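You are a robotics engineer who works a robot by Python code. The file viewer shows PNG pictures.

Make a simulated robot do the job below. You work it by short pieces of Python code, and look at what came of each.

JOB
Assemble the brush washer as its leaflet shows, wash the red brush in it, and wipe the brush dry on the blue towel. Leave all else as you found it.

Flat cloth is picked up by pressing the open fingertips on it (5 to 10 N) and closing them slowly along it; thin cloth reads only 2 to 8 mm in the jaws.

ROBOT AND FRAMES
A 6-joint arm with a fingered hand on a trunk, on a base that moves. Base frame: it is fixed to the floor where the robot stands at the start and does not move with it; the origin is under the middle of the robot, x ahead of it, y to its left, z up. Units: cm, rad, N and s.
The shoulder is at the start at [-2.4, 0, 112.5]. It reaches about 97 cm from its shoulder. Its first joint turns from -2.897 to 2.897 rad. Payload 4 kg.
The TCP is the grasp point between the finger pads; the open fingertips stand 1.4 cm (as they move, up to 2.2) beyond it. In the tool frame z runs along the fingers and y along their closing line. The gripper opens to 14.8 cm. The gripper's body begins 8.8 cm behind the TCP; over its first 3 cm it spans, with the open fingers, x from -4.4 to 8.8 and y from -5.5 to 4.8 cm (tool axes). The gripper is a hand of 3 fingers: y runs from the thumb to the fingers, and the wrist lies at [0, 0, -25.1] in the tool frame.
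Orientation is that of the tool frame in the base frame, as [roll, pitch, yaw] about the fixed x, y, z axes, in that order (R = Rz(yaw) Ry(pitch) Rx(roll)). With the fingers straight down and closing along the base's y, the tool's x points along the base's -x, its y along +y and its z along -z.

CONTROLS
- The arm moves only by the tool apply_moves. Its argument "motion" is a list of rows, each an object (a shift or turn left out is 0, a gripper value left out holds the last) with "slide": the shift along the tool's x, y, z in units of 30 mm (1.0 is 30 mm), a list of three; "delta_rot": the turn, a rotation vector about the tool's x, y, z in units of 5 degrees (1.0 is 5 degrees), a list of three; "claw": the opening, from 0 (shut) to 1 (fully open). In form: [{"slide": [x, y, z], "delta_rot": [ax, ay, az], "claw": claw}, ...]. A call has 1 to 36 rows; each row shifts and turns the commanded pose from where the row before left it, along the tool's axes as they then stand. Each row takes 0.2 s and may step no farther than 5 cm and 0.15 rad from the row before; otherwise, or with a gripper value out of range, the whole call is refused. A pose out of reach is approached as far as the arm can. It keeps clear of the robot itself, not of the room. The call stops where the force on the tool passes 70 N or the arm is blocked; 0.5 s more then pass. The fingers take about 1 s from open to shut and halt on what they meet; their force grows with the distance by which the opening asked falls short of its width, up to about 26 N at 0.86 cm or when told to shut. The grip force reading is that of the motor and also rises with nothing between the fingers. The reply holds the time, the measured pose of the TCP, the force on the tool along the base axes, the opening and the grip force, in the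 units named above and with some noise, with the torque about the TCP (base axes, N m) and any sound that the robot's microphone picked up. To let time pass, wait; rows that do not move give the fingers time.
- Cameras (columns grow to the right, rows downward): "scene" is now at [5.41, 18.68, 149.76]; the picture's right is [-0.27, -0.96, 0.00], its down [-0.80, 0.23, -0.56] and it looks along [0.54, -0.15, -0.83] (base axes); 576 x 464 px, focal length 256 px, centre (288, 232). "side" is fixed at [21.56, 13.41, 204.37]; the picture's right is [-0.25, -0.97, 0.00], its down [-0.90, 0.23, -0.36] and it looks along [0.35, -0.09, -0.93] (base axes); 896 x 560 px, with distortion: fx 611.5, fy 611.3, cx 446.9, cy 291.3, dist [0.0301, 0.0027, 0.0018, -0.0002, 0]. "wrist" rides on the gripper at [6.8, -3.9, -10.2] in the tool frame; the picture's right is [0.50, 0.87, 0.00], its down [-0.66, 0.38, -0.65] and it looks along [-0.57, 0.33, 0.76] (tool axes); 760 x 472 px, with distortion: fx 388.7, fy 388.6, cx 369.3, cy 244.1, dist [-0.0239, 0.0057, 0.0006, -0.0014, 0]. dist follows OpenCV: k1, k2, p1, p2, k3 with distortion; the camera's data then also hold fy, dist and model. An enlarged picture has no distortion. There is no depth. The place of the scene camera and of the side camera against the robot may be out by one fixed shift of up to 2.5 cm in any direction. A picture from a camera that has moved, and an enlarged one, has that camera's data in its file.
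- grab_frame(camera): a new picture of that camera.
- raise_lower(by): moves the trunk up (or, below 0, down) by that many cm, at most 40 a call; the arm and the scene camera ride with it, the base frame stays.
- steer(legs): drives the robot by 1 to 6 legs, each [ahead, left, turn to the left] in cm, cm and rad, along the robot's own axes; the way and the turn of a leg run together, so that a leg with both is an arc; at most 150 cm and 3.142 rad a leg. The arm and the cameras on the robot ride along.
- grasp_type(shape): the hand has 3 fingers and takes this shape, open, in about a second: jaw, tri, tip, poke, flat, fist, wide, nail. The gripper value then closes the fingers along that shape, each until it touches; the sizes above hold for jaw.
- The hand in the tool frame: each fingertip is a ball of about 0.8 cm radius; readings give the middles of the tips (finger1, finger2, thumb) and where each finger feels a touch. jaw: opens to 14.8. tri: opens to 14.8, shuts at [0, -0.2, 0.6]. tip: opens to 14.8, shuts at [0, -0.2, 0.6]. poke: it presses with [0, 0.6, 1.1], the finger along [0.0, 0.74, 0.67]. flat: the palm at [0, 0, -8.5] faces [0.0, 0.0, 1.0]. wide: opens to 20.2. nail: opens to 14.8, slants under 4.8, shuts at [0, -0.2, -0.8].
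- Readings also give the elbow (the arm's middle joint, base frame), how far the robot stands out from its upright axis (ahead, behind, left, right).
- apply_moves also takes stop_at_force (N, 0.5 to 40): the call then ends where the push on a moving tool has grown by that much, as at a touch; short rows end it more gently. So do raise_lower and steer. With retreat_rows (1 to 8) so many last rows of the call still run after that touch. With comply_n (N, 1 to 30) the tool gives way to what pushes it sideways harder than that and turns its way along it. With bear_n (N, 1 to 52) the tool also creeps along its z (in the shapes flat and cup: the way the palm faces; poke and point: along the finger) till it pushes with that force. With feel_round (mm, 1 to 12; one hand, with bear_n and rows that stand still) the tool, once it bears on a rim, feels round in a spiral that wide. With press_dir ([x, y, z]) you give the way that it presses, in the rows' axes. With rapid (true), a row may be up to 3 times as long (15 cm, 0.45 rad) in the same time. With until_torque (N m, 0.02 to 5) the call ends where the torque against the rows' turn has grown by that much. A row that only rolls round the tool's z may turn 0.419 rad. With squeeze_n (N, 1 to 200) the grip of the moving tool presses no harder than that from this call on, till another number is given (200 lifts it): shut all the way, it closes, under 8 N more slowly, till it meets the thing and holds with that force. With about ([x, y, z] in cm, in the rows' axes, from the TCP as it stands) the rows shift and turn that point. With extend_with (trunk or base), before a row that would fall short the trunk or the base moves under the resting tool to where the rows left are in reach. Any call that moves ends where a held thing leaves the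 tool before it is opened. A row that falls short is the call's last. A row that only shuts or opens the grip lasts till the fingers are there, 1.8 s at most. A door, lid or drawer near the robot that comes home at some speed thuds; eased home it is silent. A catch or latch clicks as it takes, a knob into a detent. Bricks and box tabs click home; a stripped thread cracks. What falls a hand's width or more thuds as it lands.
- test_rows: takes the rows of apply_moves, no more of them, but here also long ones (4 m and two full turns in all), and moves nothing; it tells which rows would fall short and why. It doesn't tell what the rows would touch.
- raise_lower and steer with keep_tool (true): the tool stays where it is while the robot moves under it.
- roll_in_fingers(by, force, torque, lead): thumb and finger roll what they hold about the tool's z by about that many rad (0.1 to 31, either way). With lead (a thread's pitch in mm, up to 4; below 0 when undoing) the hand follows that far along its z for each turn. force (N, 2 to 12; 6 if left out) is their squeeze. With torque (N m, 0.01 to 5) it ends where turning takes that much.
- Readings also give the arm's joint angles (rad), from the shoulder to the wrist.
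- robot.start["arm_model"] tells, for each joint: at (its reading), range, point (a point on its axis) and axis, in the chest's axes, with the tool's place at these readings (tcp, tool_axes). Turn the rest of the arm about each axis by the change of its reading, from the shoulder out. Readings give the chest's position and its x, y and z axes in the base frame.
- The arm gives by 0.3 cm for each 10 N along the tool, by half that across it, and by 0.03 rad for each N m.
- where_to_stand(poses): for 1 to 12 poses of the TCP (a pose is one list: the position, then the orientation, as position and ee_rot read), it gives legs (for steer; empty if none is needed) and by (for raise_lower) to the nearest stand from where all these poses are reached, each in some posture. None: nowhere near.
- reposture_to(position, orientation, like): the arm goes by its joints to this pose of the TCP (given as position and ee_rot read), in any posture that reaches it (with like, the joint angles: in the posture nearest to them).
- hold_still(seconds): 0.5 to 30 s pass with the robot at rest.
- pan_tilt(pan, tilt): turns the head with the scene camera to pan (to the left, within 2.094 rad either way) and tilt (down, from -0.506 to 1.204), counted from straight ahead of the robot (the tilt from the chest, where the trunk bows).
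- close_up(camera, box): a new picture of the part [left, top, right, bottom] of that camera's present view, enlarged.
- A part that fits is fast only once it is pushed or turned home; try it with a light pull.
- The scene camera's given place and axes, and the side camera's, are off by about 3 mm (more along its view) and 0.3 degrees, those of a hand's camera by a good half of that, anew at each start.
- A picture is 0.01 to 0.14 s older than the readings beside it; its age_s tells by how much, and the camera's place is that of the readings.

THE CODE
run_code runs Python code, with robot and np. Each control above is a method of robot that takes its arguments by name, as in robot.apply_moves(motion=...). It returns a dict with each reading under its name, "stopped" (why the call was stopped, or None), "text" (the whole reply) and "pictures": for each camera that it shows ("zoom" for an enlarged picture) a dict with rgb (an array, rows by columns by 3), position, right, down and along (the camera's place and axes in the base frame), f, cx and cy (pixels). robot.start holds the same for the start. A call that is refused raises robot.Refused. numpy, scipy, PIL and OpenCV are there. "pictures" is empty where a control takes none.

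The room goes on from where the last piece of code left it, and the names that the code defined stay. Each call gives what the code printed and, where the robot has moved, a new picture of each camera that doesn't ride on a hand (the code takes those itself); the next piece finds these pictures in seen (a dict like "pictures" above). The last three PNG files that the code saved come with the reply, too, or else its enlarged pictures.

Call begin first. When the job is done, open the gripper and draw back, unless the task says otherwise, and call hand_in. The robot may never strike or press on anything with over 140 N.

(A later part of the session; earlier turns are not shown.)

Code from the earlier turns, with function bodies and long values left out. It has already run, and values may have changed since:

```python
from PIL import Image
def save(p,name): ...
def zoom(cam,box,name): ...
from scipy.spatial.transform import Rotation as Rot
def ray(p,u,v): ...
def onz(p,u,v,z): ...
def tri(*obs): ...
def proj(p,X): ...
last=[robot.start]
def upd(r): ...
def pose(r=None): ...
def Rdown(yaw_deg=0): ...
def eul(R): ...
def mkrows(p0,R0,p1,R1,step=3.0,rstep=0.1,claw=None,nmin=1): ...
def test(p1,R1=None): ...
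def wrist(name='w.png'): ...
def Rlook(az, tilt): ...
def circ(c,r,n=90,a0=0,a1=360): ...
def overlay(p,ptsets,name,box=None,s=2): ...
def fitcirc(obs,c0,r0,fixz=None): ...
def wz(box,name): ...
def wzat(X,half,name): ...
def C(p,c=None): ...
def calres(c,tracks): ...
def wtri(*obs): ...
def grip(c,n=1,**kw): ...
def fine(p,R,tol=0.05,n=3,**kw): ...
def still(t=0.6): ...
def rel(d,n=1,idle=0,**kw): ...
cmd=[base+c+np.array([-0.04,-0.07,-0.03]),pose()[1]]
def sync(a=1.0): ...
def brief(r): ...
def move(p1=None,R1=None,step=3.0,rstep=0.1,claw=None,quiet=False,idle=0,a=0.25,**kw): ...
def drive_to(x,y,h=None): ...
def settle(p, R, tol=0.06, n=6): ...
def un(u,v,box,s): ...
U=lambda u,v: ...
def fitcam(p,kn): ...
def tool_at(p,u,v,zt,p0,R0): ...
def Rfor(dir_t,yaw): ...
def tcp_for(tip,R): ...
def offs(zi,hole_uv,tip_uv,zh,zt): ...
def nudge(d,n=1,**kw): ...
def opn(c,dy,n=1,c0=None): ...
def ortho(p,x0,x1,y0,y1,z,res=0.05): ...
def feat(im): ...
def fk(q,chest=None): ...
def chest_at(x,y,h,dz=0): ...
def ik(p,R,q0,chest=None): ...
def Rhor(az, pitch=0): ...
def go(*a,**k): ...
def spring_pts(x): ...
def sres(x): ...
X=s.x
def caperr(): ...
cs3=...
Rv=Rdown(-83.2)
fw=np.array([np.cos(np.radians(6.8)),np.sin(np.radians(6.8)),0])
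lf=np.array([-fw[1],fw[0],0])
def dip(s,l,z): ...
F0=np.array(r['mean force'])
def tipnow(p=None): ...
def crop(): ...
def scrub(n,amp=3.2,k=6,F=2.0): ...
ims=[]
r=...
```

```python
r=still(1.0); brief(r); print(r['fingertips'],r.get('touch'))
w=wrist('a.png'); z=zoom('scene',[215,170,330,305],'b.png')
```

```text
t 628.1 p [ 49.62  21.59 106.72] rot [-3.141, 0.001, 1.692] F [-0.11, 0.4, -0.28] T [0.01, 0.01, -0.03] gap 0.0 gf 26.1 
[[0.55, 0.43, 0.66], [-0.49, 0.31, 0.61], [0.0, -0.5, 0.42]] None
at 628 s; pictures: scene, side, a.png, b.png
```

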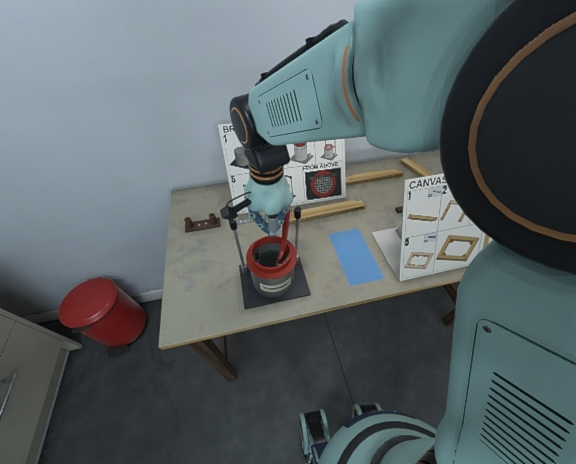

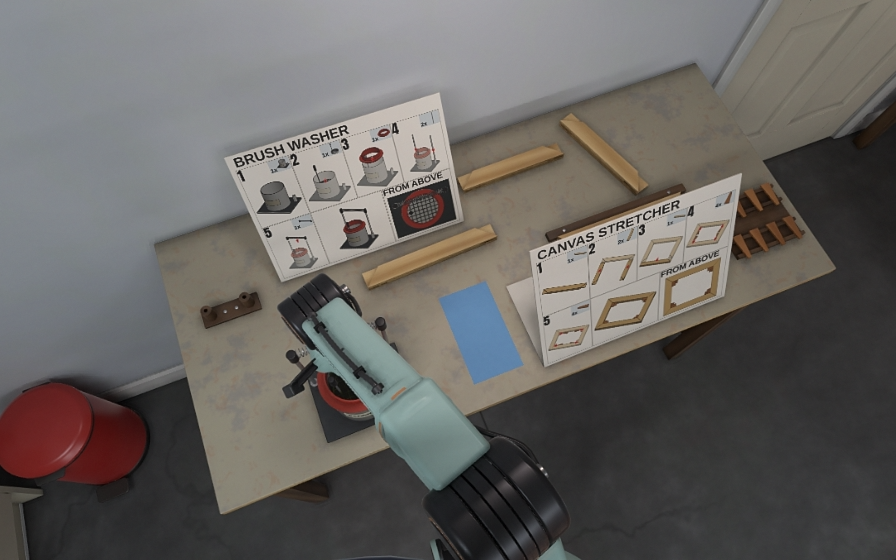

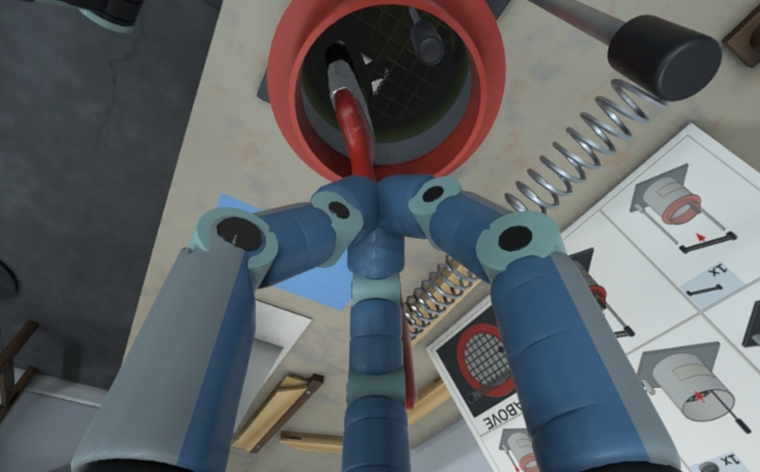

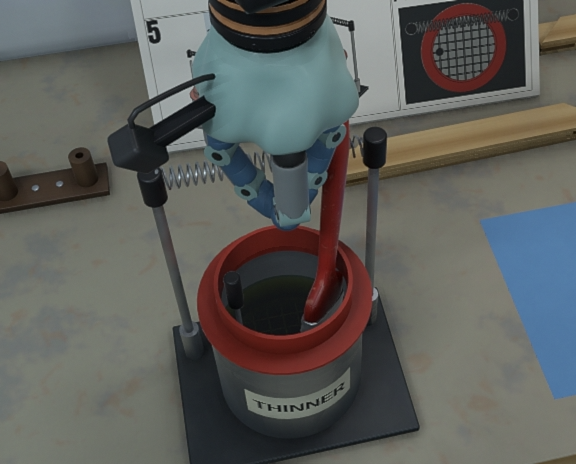

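```python
sync()
r=nudge([-1.0,1.5,1.5],6,stop_at_force=4)
r=nudge([-1.0,1.0,8],10,stop_at_force=4)
grip(1.0)
go([46,22,118],Rdown(-60),step=2); still(0.8)
g1=wrist('a.png'); z=zoom('scene',[225,170,340,305],'b.png')
go([50,8,119],Rdown(40),step=2,rstep=0.14); still(0.8)
g2=wrist('c.png')
```

```text
t 629.6 p [ 48.61  23.13 108.24] rot [3.14, 0.001, 1.692] F [0.3, 0.1, 0.7] T [0.02, 0.0, 0.02] gap 0.0 gf 25.7 
t 633.4 p [ 47.42  24.19 116.3 ] rot [3.14, 0.001, 1.692] F [1.2, -0.4, -0.2] T [0.0, 0.01, -0.01] gap 0.0 gf 26.2 
t 634.6 p [ 47.45  24.19 116.27] rot [-3.141, 0.001, 1.692] F [0.05, 0.45, 0.08] T [0.03, 0.01, -0.01] gap 14.78 gf 0.0 
   tips [[7.14, 4.11, 0.64], [-7.01, 4.04, 0.67], [0.0, -8.32, 0.59]] {}
t 636.0 p [ 45.86  22.06 117.96] rot [3.137, -0.002, 2.096] F [-0.6, -0.2, 0.3] T [0.03, 0.01, -0.01] gap 14.78 gf 0.0 
t 639.7 p [ 50.1    8.03 118.98] rot [3.136, 0.0, -2.447] F [0.2, -0.4, 0.0] T [0.01, 0.01, -0.03] gap 14.78 gf 0.1
at 641 s; pictures: scene, side, a.png, b.png, c.png
```

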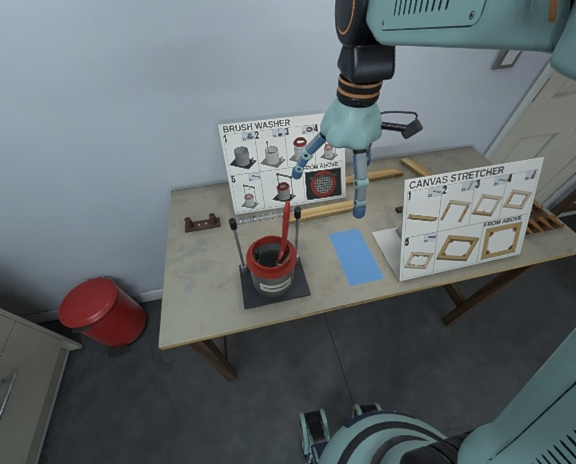

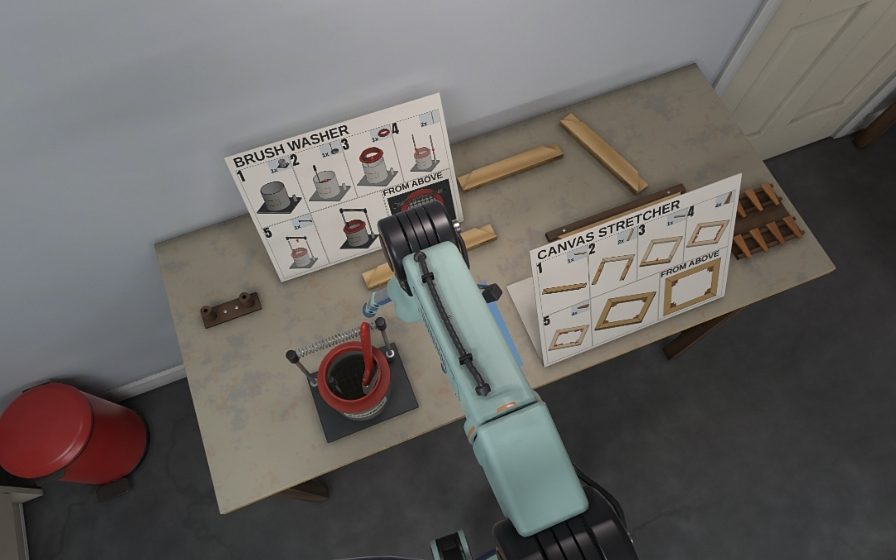

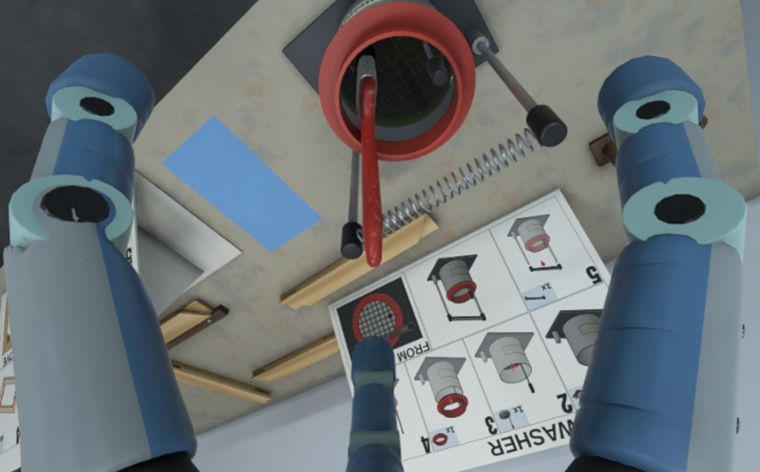

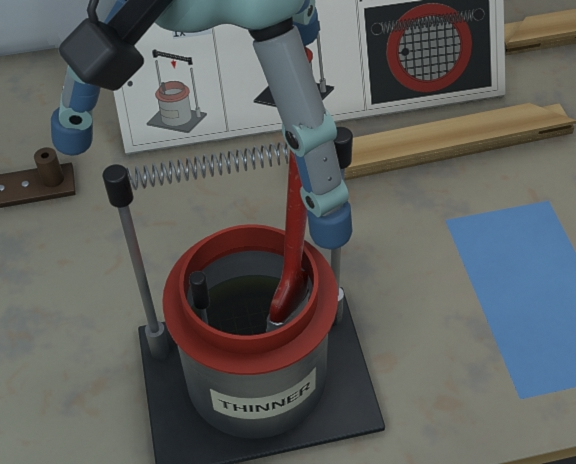

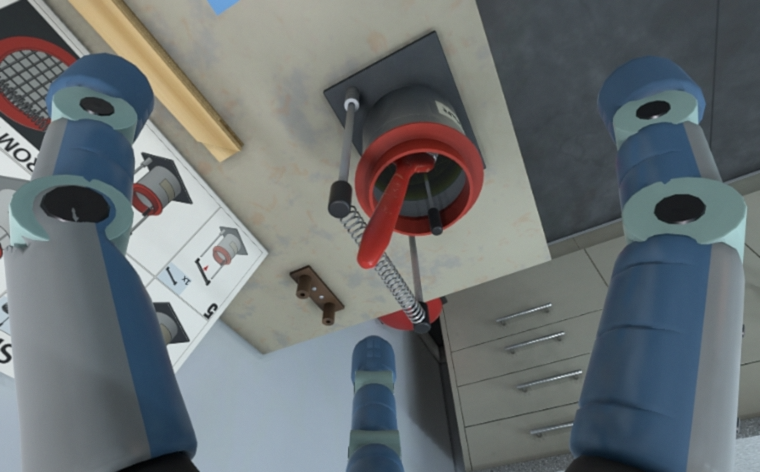

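```python
csS=X[14:20].copy()
sz=zoom('side',[300,300,420,420],'a.png')
g2z=wz([320,130,480,290],'b.png')
print('end',wtri((g1,374,262),(g2,366,262)))
def plane(p,a,b):
    o,d1=ray(p,*a); _,d2=ray(p,*b); n=np.cross(d1,d2); return o,n/np.linalg.norm(n)
o1,n1=plane(C(g1),(374,255),(368,130)); o2,n2=plane(C(g2),(369,256),(403,175))
dB=np.cross(n1,n2); dB/=np.linalg.norm(dB); dB*=-np.sign(dB[2]); print(dB,np.degrees(np.arccos(-dB[2])))
E=wtri((g1,374,262),(g2,366,262))[0]
for t in (0,3.2,5,13,17,25.2): print(t,E+dB*t)
overlay(C(sz,csS),[[E+dB*t for t in np.arange(0,25.5,1)]],'c.png',s=1)
```

```text
end (array([ 53.96,  17.43, 109.68]), [0.08, 0.08])
[-0.25  0.11 -0.96] 15.70364560109922
0 [ 53.96  17.43 109.68]
3.2 [ 53.17  17.78 106.6 ]
5 [ 52.72  17.98 104.86]
13 [50.74 18.86 97.16]
17 [49.75 19.3  93.31]
25.2 [47.72 20.19 85.42]
at 641 s; pictures: a.png, b.png, c.png
```

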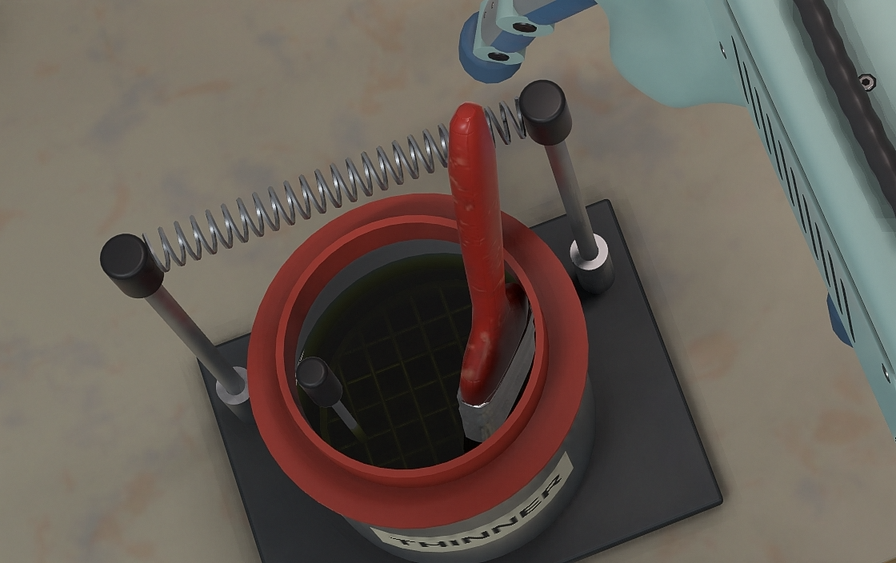

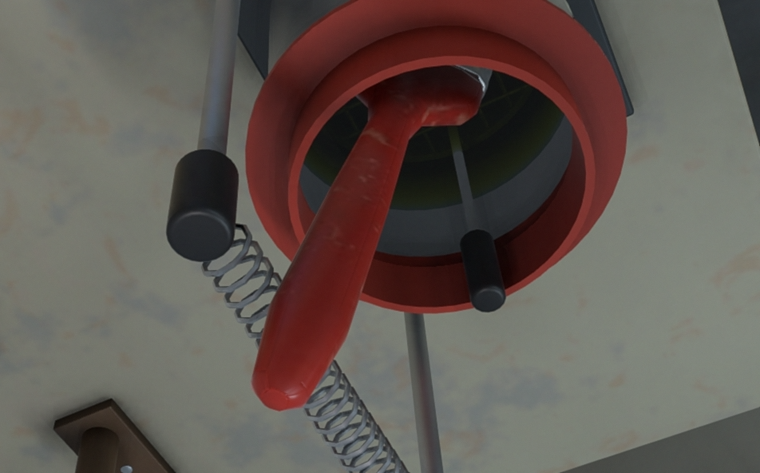

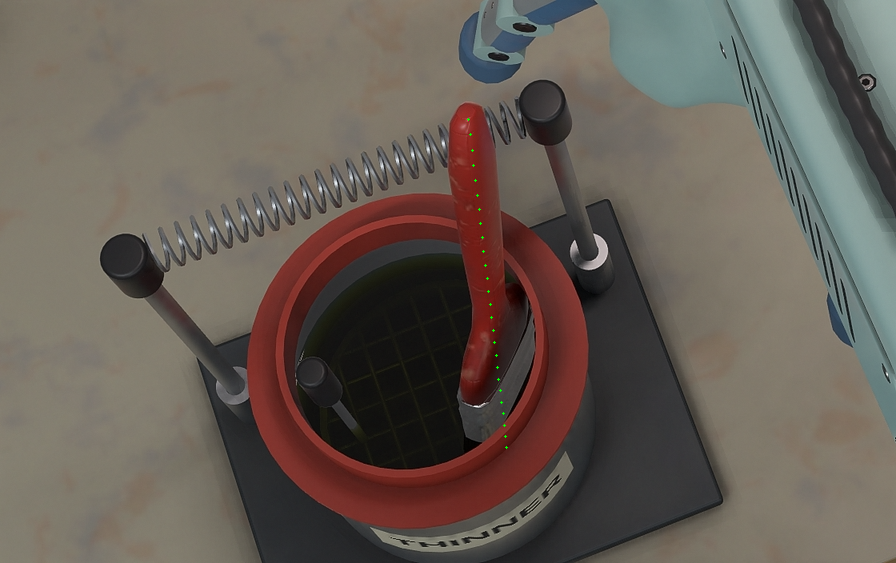

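```python
def on_perp(p,uv,t):
    o,d=ray(p,*uv); c=E+dB*t; return o+d*((c-o)@dB)/(d@dB)
a_=on_perp(C(sz,csS),(474,398),16.5); b_=on_perp(C(sz,csS),(520,300),16.0); wv=b_-a_; print(a_,b_,np.degrees(np.arctan2(wv[1],wv[0])))
a_=on_perp(C(g2z),(480,90),16.0); b_=on_perp(C(g2z),(355,85),16.0); wv=b_-a_; print(a_,b_,np.degrees(np.arctan2(wv[1],wv[0])))
def Ralong(d,yaw):
    R=Rdown(yaw); d=np.array(d)/np.linalg.norm(d); ax=np.cross([0,0,-1.],d)
    return Rot.from_rotvec(ax/np.linalg.norm(ax)*np.arcsin(np.linalg.norm(ax))).as_matrix()@R
grip(0.27,3)
Rq2=Ralong(dB,-40+90-90)
print('thumb dir',-Rq2[:,1],'x',Rq2[:,0])
```

```text
[48.01 20.39 94.4 ] [51.55 17.89 93.73] -35.251260386064175
[47.76 19.92 94.93] [51.75 18.88 93.79] -14.692105327195042
t 643.3 p [ 50.08   8.06 118.99] rot [3.137, -0.002, -2.449] F [0.12, 0.04, 0.04] T [0.01, 0.0, 0.04] gap 3.92 gf 0.0 
   tips [[2.41, 1.38, 0.61], [-2.39, 1.39, 0.55], [0.07, -2.87, 0.54]] {}
thumb dir [-0.63 -0.77  0.08] x [-0.73  0.63  0.26]
at 643 s; pictures: scene, side
```

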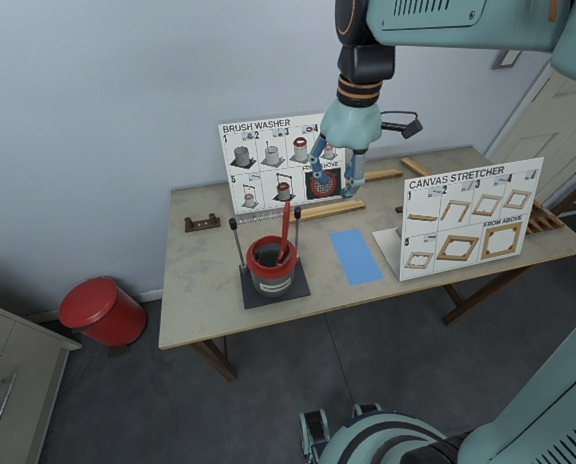

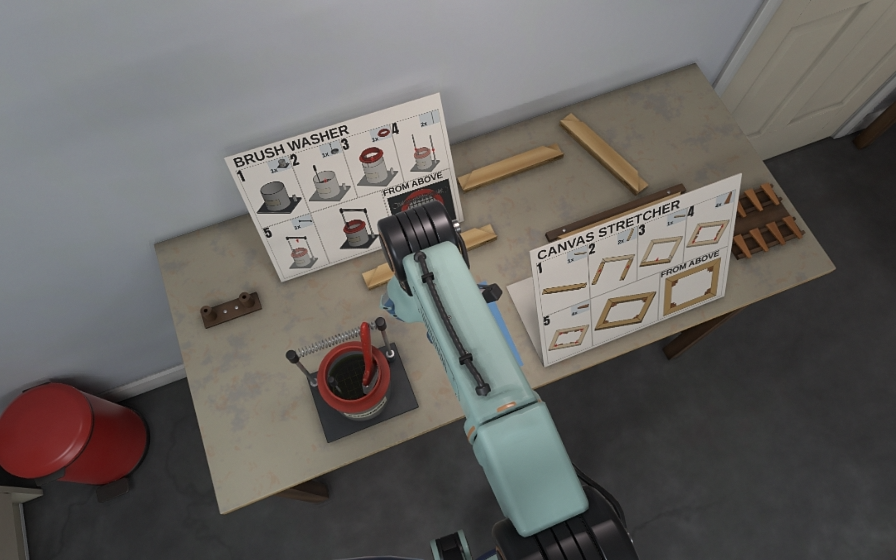

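```python
Rq2=Ralong(dB,-30)
go(E-dB*7,Rq2,step=2,rstep=0.12)
go(E-dB*2.8,Rq2,step=1); still(0.6)
w=wrist('a.png'); overlay(C(w),[[E+dB*t for t in np.arange(0,25.5,1)]],'a.png',[200,0,600,330],2.5)
```

```text
t 645.9 p [ 55.71  16.64 116.5 ] rot [-3.11, -0.272, 2.61] F [-0.4, 0.1, -0.4] T [0.02, 0.0, 0.02] gap 4.0 gf 0.1 
t 647.3 p [ 54.75  17.11 112.36] rot [-3.11, -0.273, 2.615] F [0.4, -0.6, 0.1] T [-0.02, 0.04, 0.03] gap 4.0 gf 0.1
at 648 s; pictures: scene, side, a.png
```

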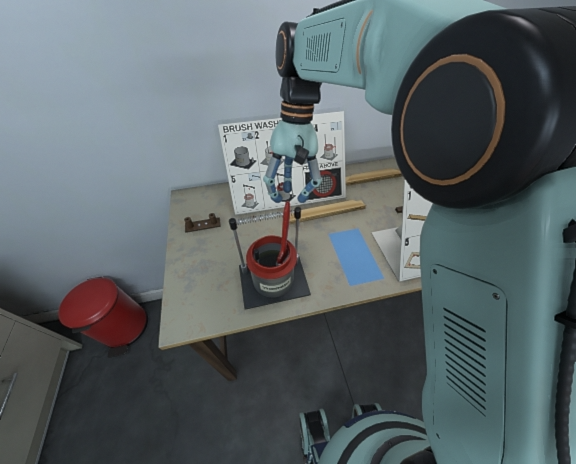

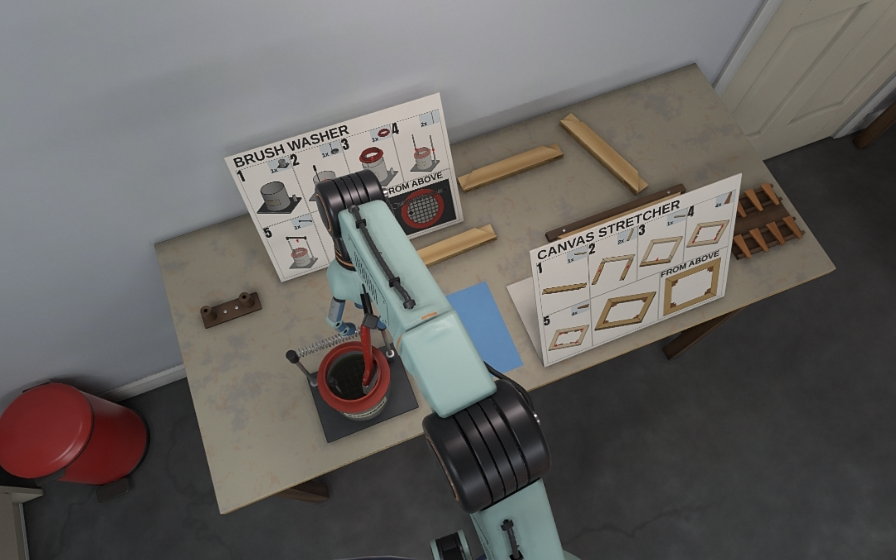

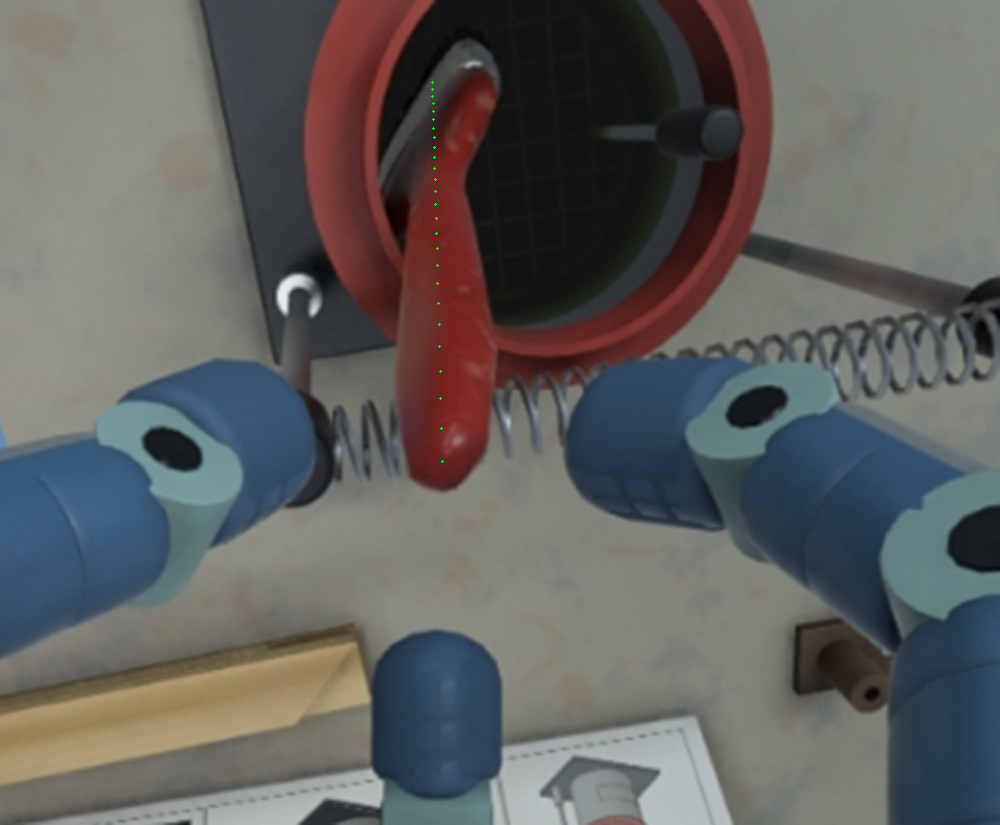

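```python
go(E+dB*1.5,Rq2,step=0.5,stop_at_force=3); still(0.5); w1=wrist('a.png')
r=grip(0.0,5,squeeze_n=18); w2=wrist('b.png')
```

```text
t 650.1 p [ 53.65  17.68 108.28] rot [-3.11, -0.274, 2.615] F [1.0, -0.2, -0.5] T [0.0, -0.02, -0.02] gap 4.0 gf 0.1 
t 652.5 p [ 53.65  17.67 108.24] rot [-3.11, -0.274, 2.615] F [0.14, 0.01, 0.1] T [-0.01, -0.01, -0.03] gap 1.24 gf 17.7 
   tips [[1.18, 0.74, 0.5], [-0.95, 0.68, 0.48], [0.03, -1.26, 0.59]] {'touch': [[0.79, 0.36, 0.58], [-0.6, 0.3, 0.47], [-0.07, -0.78, 0.6]]}
at 653 s; pictures: scene, side, a.png, b.png
```

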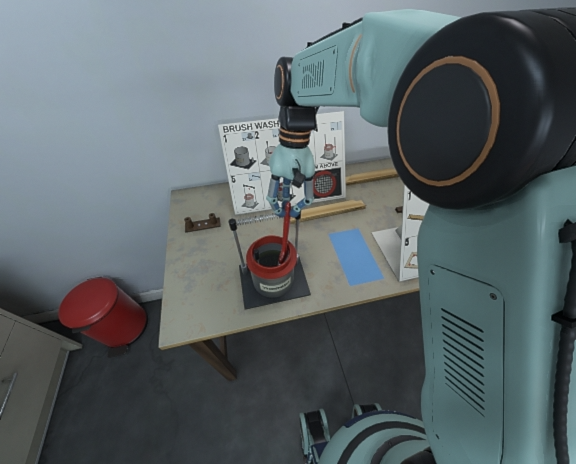

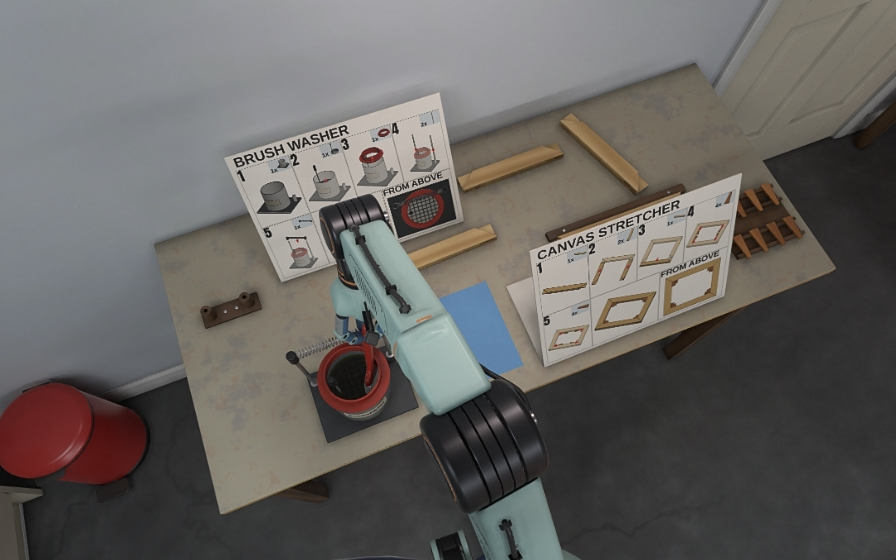

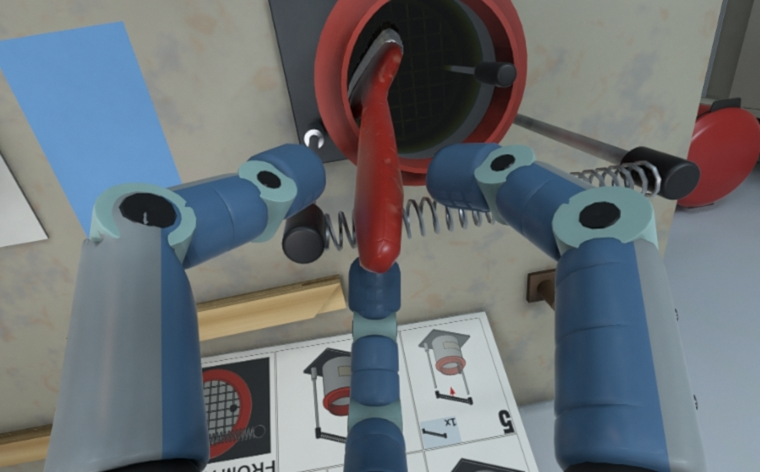

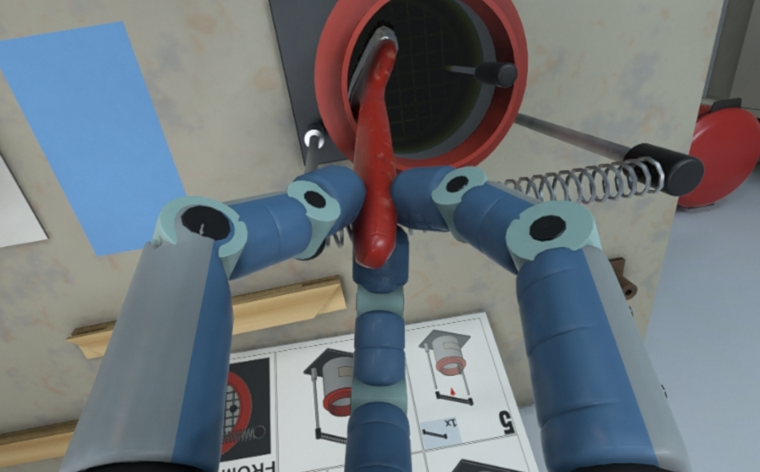

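```python
tipB=np.array([0,0,23.5])
p0,R0=pose(); tip0=p0+R0@tipB; print(tip0)
R1_=Ralong(dB*[0.7,0.7,1],-35)
go(np.array([48.3,20.7,86.6])-R1_@tipB,R1_,step=0.3,rstep=0.02,stop_at_force=3)
R2_=Ralong(dB*[0.01,0.01,1],-45)
go(np.array([49.4,21.2,87.0])-R2_@tipB,R2_,step=0.4,rstep=0.03,stop_at_force=3)
w=wrist('a.png')
go(dip(-0.5,-0.85,87.0),Rv,step=0.5,rstep=0.06); r=still(0.8); brief(r); print(r['fingertips'],r.get('touch'))
w=wrist('b.png')
```

```text
[47.78 20.22 85.63]
t 654.6 p [ 52.26  18.87 109.68] rot [-3.105, -0.187, 2.527] F [0.3, 0.0, -0.5] T [-0.03, 0.01, -0.02] gap 1.28 gf 17.8 
t 657.0 p [ 49.63  21.24 110.42] rot [-3.14, 0.0, 2.355] F [-0.2, 0.2, 0.2] T [-0.01, 0.02, 0.01] gap 1.27 gf 17.5 
t 659.9 p [ 49.65  21.24 110.62] rot [3.139, 0.004, 1.689] F [-0.3, -0.8, -0.5] T [0.0, 0.01, 0.01] gap 1.33 gf 17.6 
t 660.7 p [ 49.65  21.24 110.61] rot [3.139, 0.004, 1.689] F [0.26, 0.17, -0.88] T [0.0, 0.01, 0.01] gap 1.33 gf 18.6 
[[1.15, 0.5, 0.47], [-0.99, 0.45, 0.55], [-0.03, -1.44, 0.58]] [[0.75, 0.14, 0.46], [-0.67, 0.11, 0.48], [-0.05, -0.98, 0.63]]
at 661 s; pictures: scene, side, a.png, b.png
```

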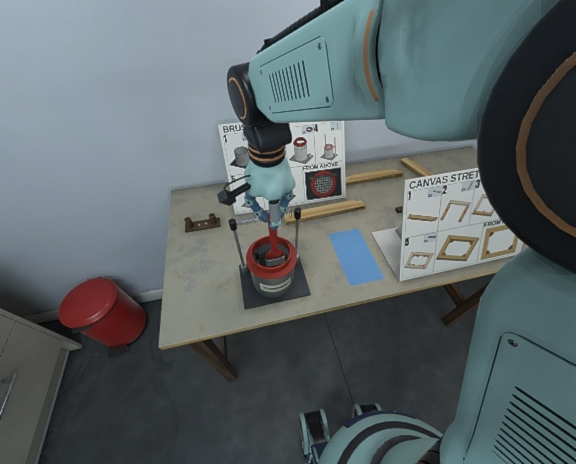

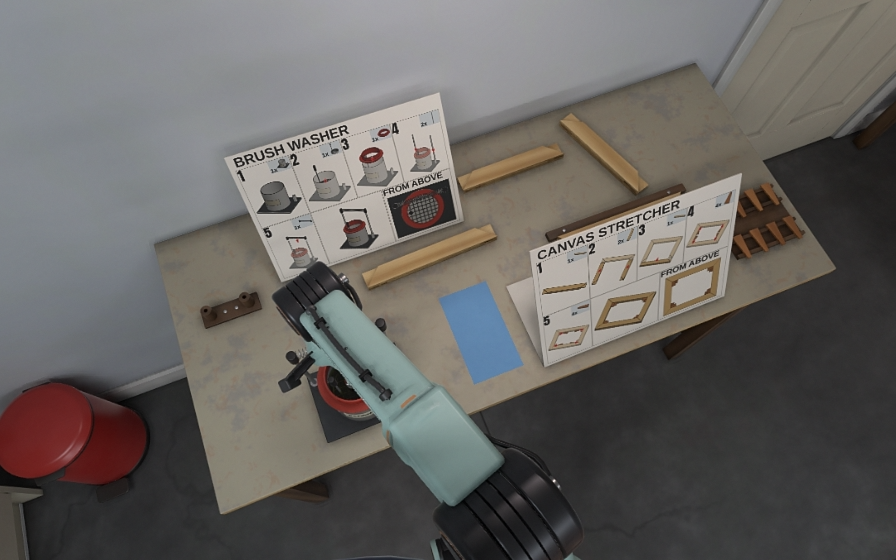

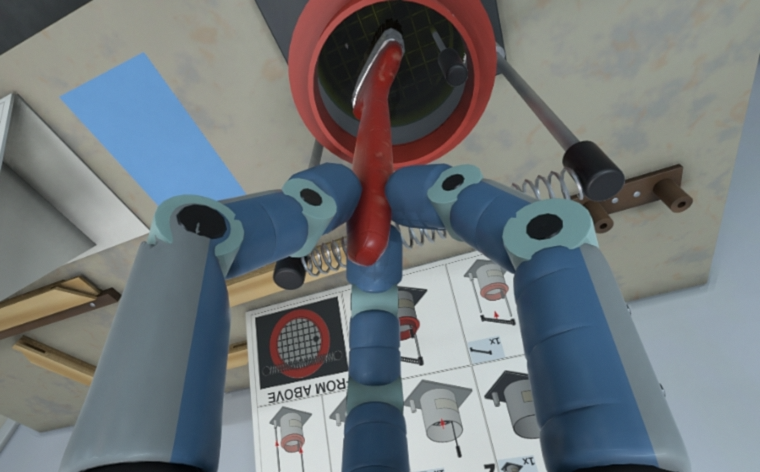

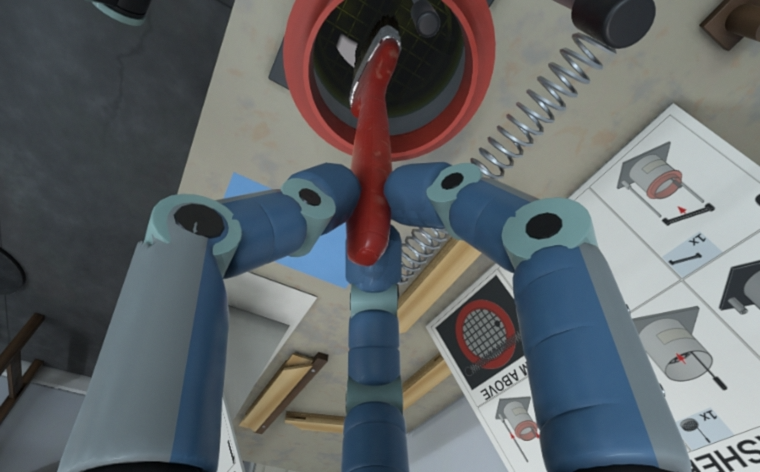

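```python
go(dip(-0.5,-0.85,98),Rv,step=1); still(1.0)
def bristles(name,half=22):
    sc=robot.grab_frame(camera='scene')['pictures']['scene']; p0,R0=pose(); u,v=proj(C(sc,cs3),p0+R0@(tipB-[0,0,3]))[0]
    return zoom('scene',[int(u-half*1.25),int(v-half),int(u+half*1.25),int(v+half)],name)
z=bristles('a.png',36)
k2=wz([300,0,460,100],'b.png')
```

```text
t 663.3 p [ 49.5   21.36 121.55] rot [3.139, 0.004, 1.689] F [-0.4, 0.9, -1.3] T [-0.01, -0.02, -0.03] gap 1.33 gf 18.1
at 664 s; pictures: scene, side, a.png, b.png
```

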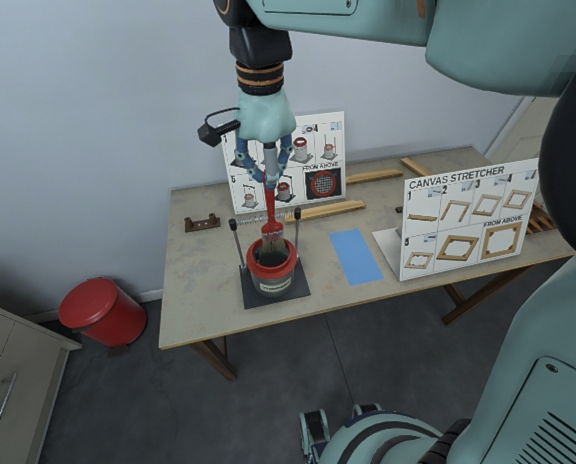

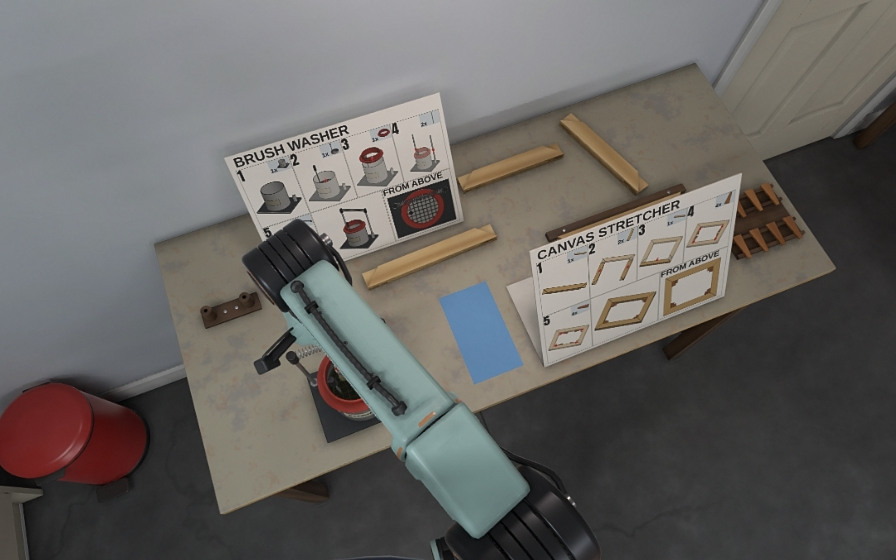

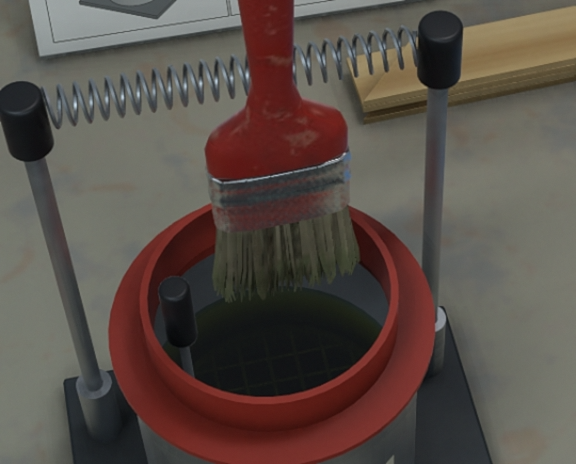

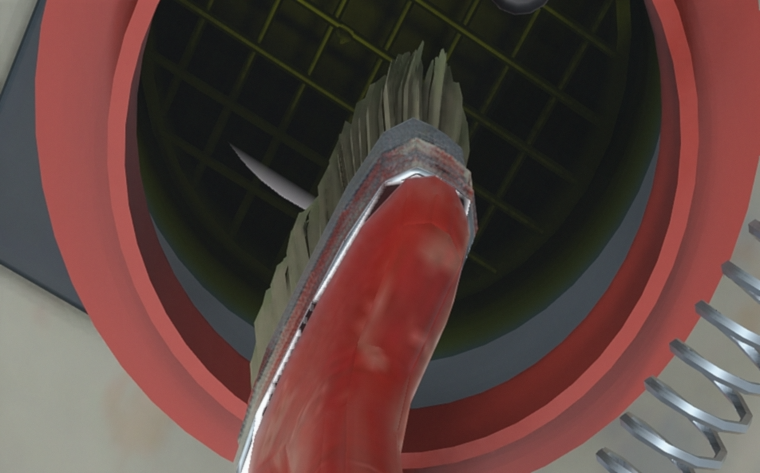

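```python
zc1=z; kc1=k2
go(dip(-0.5,-0.85,86.6),Rv,step=0.8,stop_at_force=3)
r=nudge([0,0,-1.6],16,stop_at_force=2.5)
go(cmd[0]+[0,0,0.15],quiet=True)
nudge(-fw*1.5,4)
f0=np.array(last[0]['fingertips']); ims=[]
for i in range(6):
    r=scrub(1,amp=3.4,k=8,F=1.1)
    if i%2==1: crop()
    if r['stopped'] or np.abs(np.array(r['fingertips'])-f0).max()>0.25: print('grip moved'); break
Image.fromarray(np.hstack(ims)).resize((240*len(ims)*3//2,465)).save('a.png')
```

```text
t 669.1 p [ 49.66  21.46 110.16] rot [3.139, 0.004, 1.689] F [-0.8, 0.2, -0.4] T [0.0, -0.03, 0.0] gap 1.32 gf 18.1 
t 673.1 p [ 49.52  21.27 108.68] rot [3.139, 0.004, 1.689] F [0.3, -0.5, -0.1] T [-0.03, 0.04, 0.0] gap 1.33 gf 18.0 STOP: stopped in row 16: the force on the tool changed by as much as was asked; the commanded po
t 674.9 p [ 48.13  21.17 108.81] rot [3.139, 0.004, 1.689] F [0.2, 0.4, -0.5] T [-0.02, 0.0, 0.0] gap 1.33 gf 17.7 
t 678.6 p [ 48.06  21.1  108.65] rot [3.137, 0.004, 1.689] F [0.0, -1.1, 1.7] T [-0.05, 0.0, -0.01] gap 1.34 gf 17.8 
[[1.15, 0.5, 0.47], [-0.99, 0.45, 0.55], [-0.03, -1.44, 0.58]]
t 682.3 p [ 48.01  21.11 108.67] rot [3.137, 0.004, 1.689] F [0.1, -0.4, 0.6] T [0.03, -0.04, 0.01] gap 1.36 gf 17.6 
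[[1.15, 0.5, 0.47], [-0.99, 0.45, 0.55], [-0.03, -1.44, 0.58]]
t 685.9 p [ 47.98  21.21 108.56] rot [3.137, 0.004, 1.689] F [-0.4, 0.5, -0.1] T [-0.01, -0.03, -0.02] gap 1.4 gf 17.8 
[[1.15, 0.5, 0.47], [-0.99, 0.45, 0.55], [-0.03, -1.44, 0.58]]
t 689.5 p [ 47.99  21.19 108.56] rot [3.137, 0.004, 1.689] F [-0.1, -0.3, -0.3] T [-0.01, 0.03, -0.02] gap 1.41 gf 17.9 
[[1.15, 0.5, 0.47], [-0.99, 0.45, 0.55], [-0.03, -1.44, 0.58]]
t 693.1 p [ 48.23  21.16 108.49] rot [3.137, 0.004, 1.689] F [0.4, 0.1, 0.6] T [-0.01, -0.02, -0.01] gap 1.37 gf 18.8 
[[1.15, 0.5, 0.47], [-1.13, 0.5, 0.5], [-0.03, -1.44, 0.58]]
t 696.7 p [ 48.21  21.15 108.49] rot [3.137, 0.004, 1.689] F [0.3, -0.6, 0.5] T [0.0, -0.04, 0.01] gap 1.36 gf 18.0 
[[1.15, 0.5, 0.47], [-1.13, 0.5, 0.5], [-0.03, -1.44, 0.58]]
at 697 s; pictures: scene, side, a.png
```

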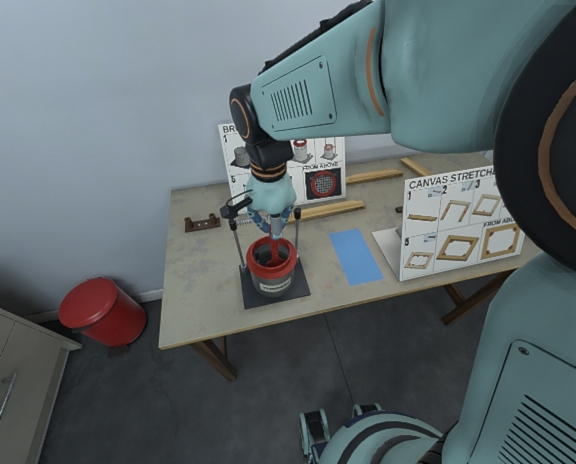

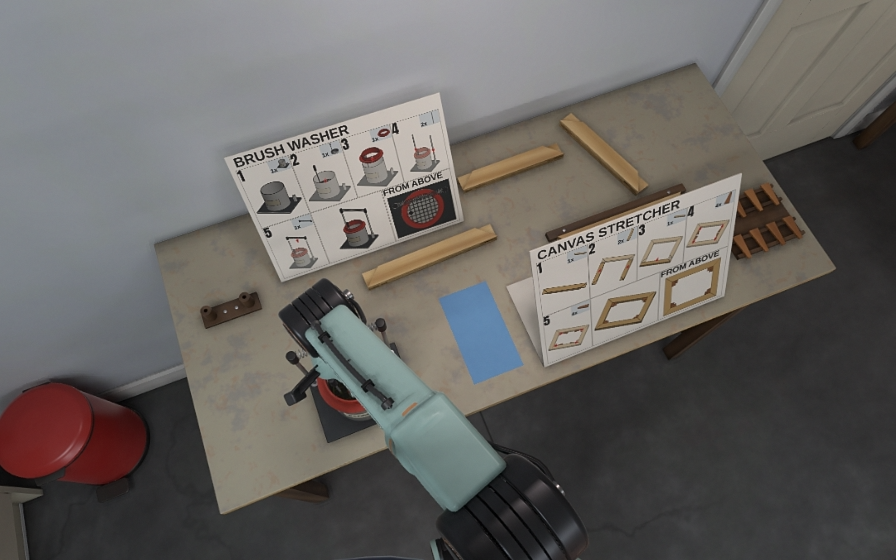

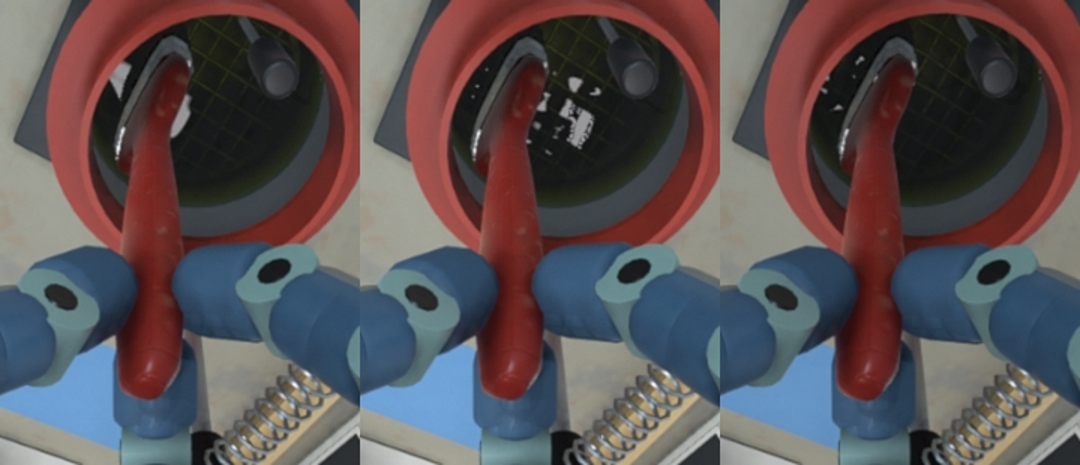

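```python
r=nudge([0,0,0.8],3); r=nudge(lf*0.25,1); still(0.5); w0_=wrist('a.png')
r=nudge([0,0,-1.3],13,stop_at_force=2.5); 
if not r['stopped']: r=nudge([0,0,-0.4],5,stop_at_force=2.5)
zc=pose()[0][2]; R0=pose()[1]
dn=(R0.T@np.array([0,0,-0.8])/3).tolist()
r=upd(robot.apply_moves(motion=[{'claw':0.145},{}]+[{'slide':dn}]*6)); cmd[0]=cmd[0]+[0,0,-4.8]; sync(0.3); brief(r); print(r['fingertips'],r.get('touch'))
w=wrist('b.png')
```

```text
t 697.6 p [ 47.96  21.16 109.34] rot [3.139, 0.004, 1.689] F [0.0, -0.2, -1.7] T [0.0, 0.03, -0.01] gap 1.36 gf 18.4 
t 698.3 p [ 48.18  21.52 109.47] rot [3.139, 0.004, 1.69] F [0.0, -0.7, -0.8] T [0.05, -0.01, 0.01] gap 1.36 gf 18.0 
t 701.2 p [ 47.96  21.43 108.63] rot [-3.141, 0.003, 1.688] F [0.2, 0.7, 0.0] T [0.0, 0.0, 0.01] gap 1.37 gf 18.2 STOP: stopped in row 10: the force on the tool changed by as much as was asked; the commanded po
t 703.9 p [ 48.06  21.47 103.92] rot [-3.141, 0.003, 1.688] F [0.4, 0.3, -0.7] T [0.0, -0.03, -0.02] gap 2.11 gf 0.0 
[[1.56, 0.88, 0.63], [-1.61, 0.87, 0.55], [0.04, -1.78, 0.6]] None
at 704 s; pictures: scene, side, a.png, b.png
```

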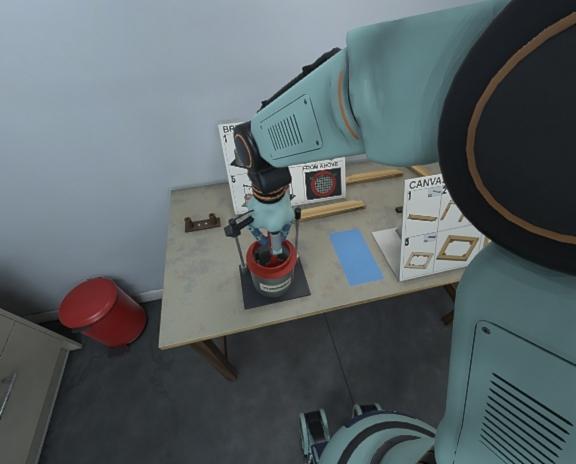

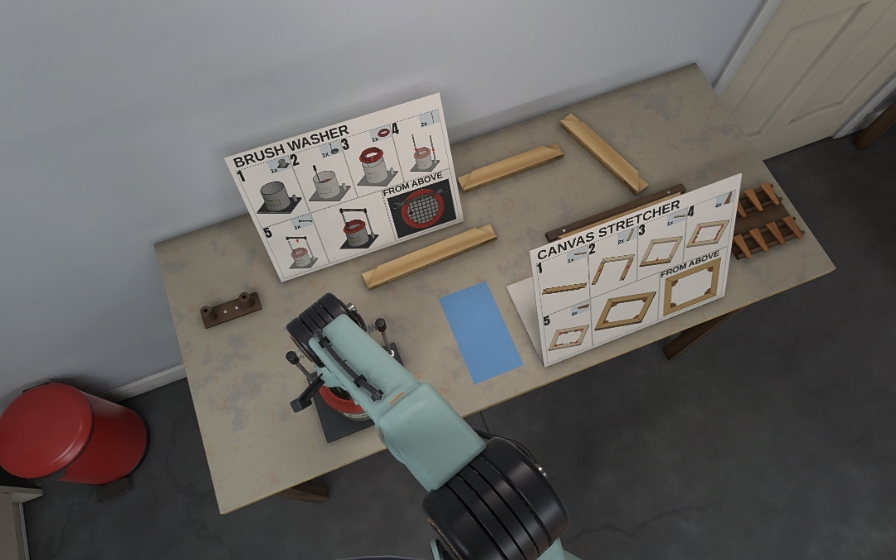

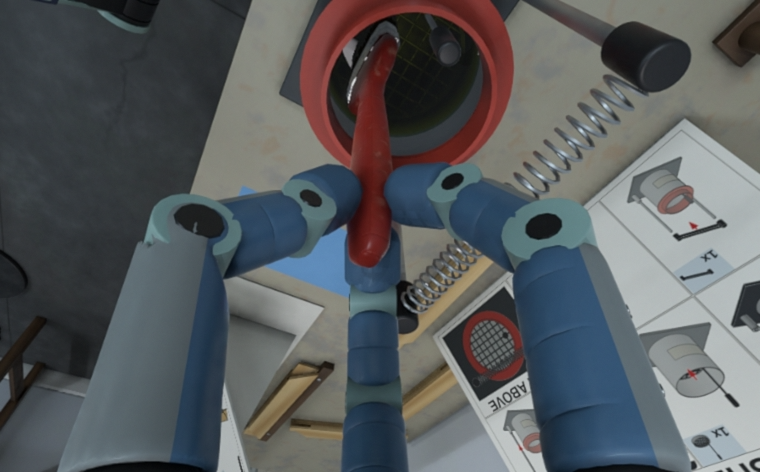

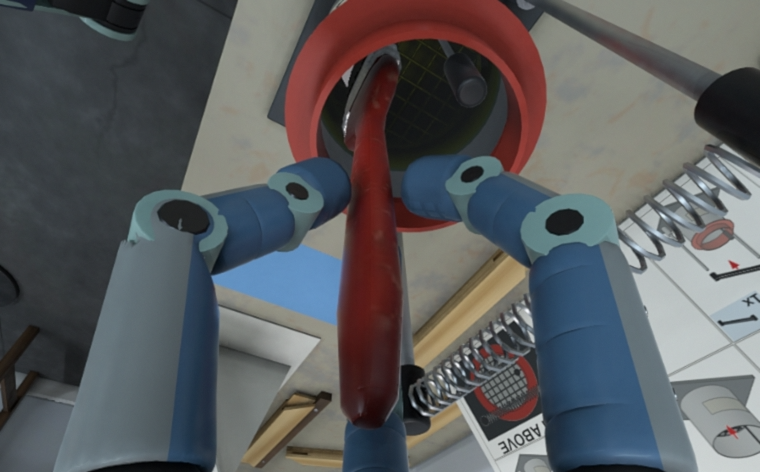

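```python
r=grip(0.0,5,squeeze_n=20); w=wrist('a.png')
tipB=np.array([0,0,pose()[0][2]-85.65]); print(tipB)
r=nudge([0,0,1.0],4)
go(dip(-0.7,-0.85,88),Rv,step=0.5,stop_at_force=3)
go(dip(-0.5,-0.85,98),Rv,step=1,stop_at_force=3)
r=still(12); brief(r); print(r['fingertips'],r.get('touch'))
z=bristles('b.png',36); w=wrist('c.png')
```

```text
t 705.3 p [ 48.06  21.48 103.95] rot [-3.141, 0.003, 1.688] F [-0.14, 0.07, 0.27] T [0.03, 0.0, 0.02] gap 1.18 gf 19.9 
   tips [[0.91, 0.73, 0.55], [-0.81, 0.6, 0.48], [0.05, -1.3, 0.46]] {'touch': [[0.58, 0.29, 0.51], [-0.6, 0.25, 0.5], [0.01, -0.93, 0.44]]}
[ 0.   0.  18.3]
t 706.6 p [ 48.11  21.61 104.9 ] rot [-3.141, 0.003, 1.688] F [-0.4, 0.3, 0.0] T [0.02, -0.01, 0.04] gap 1.18 gf 19.6 
t 707.9 p [ 49.42  21.38 106.42] rot [3.138, -0.004, 1.689] F [-0.4, 0.0, -0.4] T [0.02, -0.01, -0.03] gap 1.19 gf 20.0 
t 712.4 p [ 49.67  21.36 116.38] rot [3.138, -0.004, 1.689] F [-0.3, 0.7, 0.3] T [0.0, 0.0, 0.04] gap 1.19 gf 20.4 
t 724.4 p [ 49.68  21.36 116.36] rot [3.138, -0.004, 1.689] F [-0.06, -0.05, -0.68] T [-0.02, 0.01, -0.01] gap 1.15 gf 20.0 
[[0.96, 0.49, 0.45], [-1.03, 0.41, 0.48], [0.01, -1.54, 0.48]] [[0.74, 0.07, 0.5], [-0.59, 0.0, 0.5], [-0.02, -1.06, 0.49]]
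at 724 s; pictures: scene, side, a.png, b.png, c.png
```

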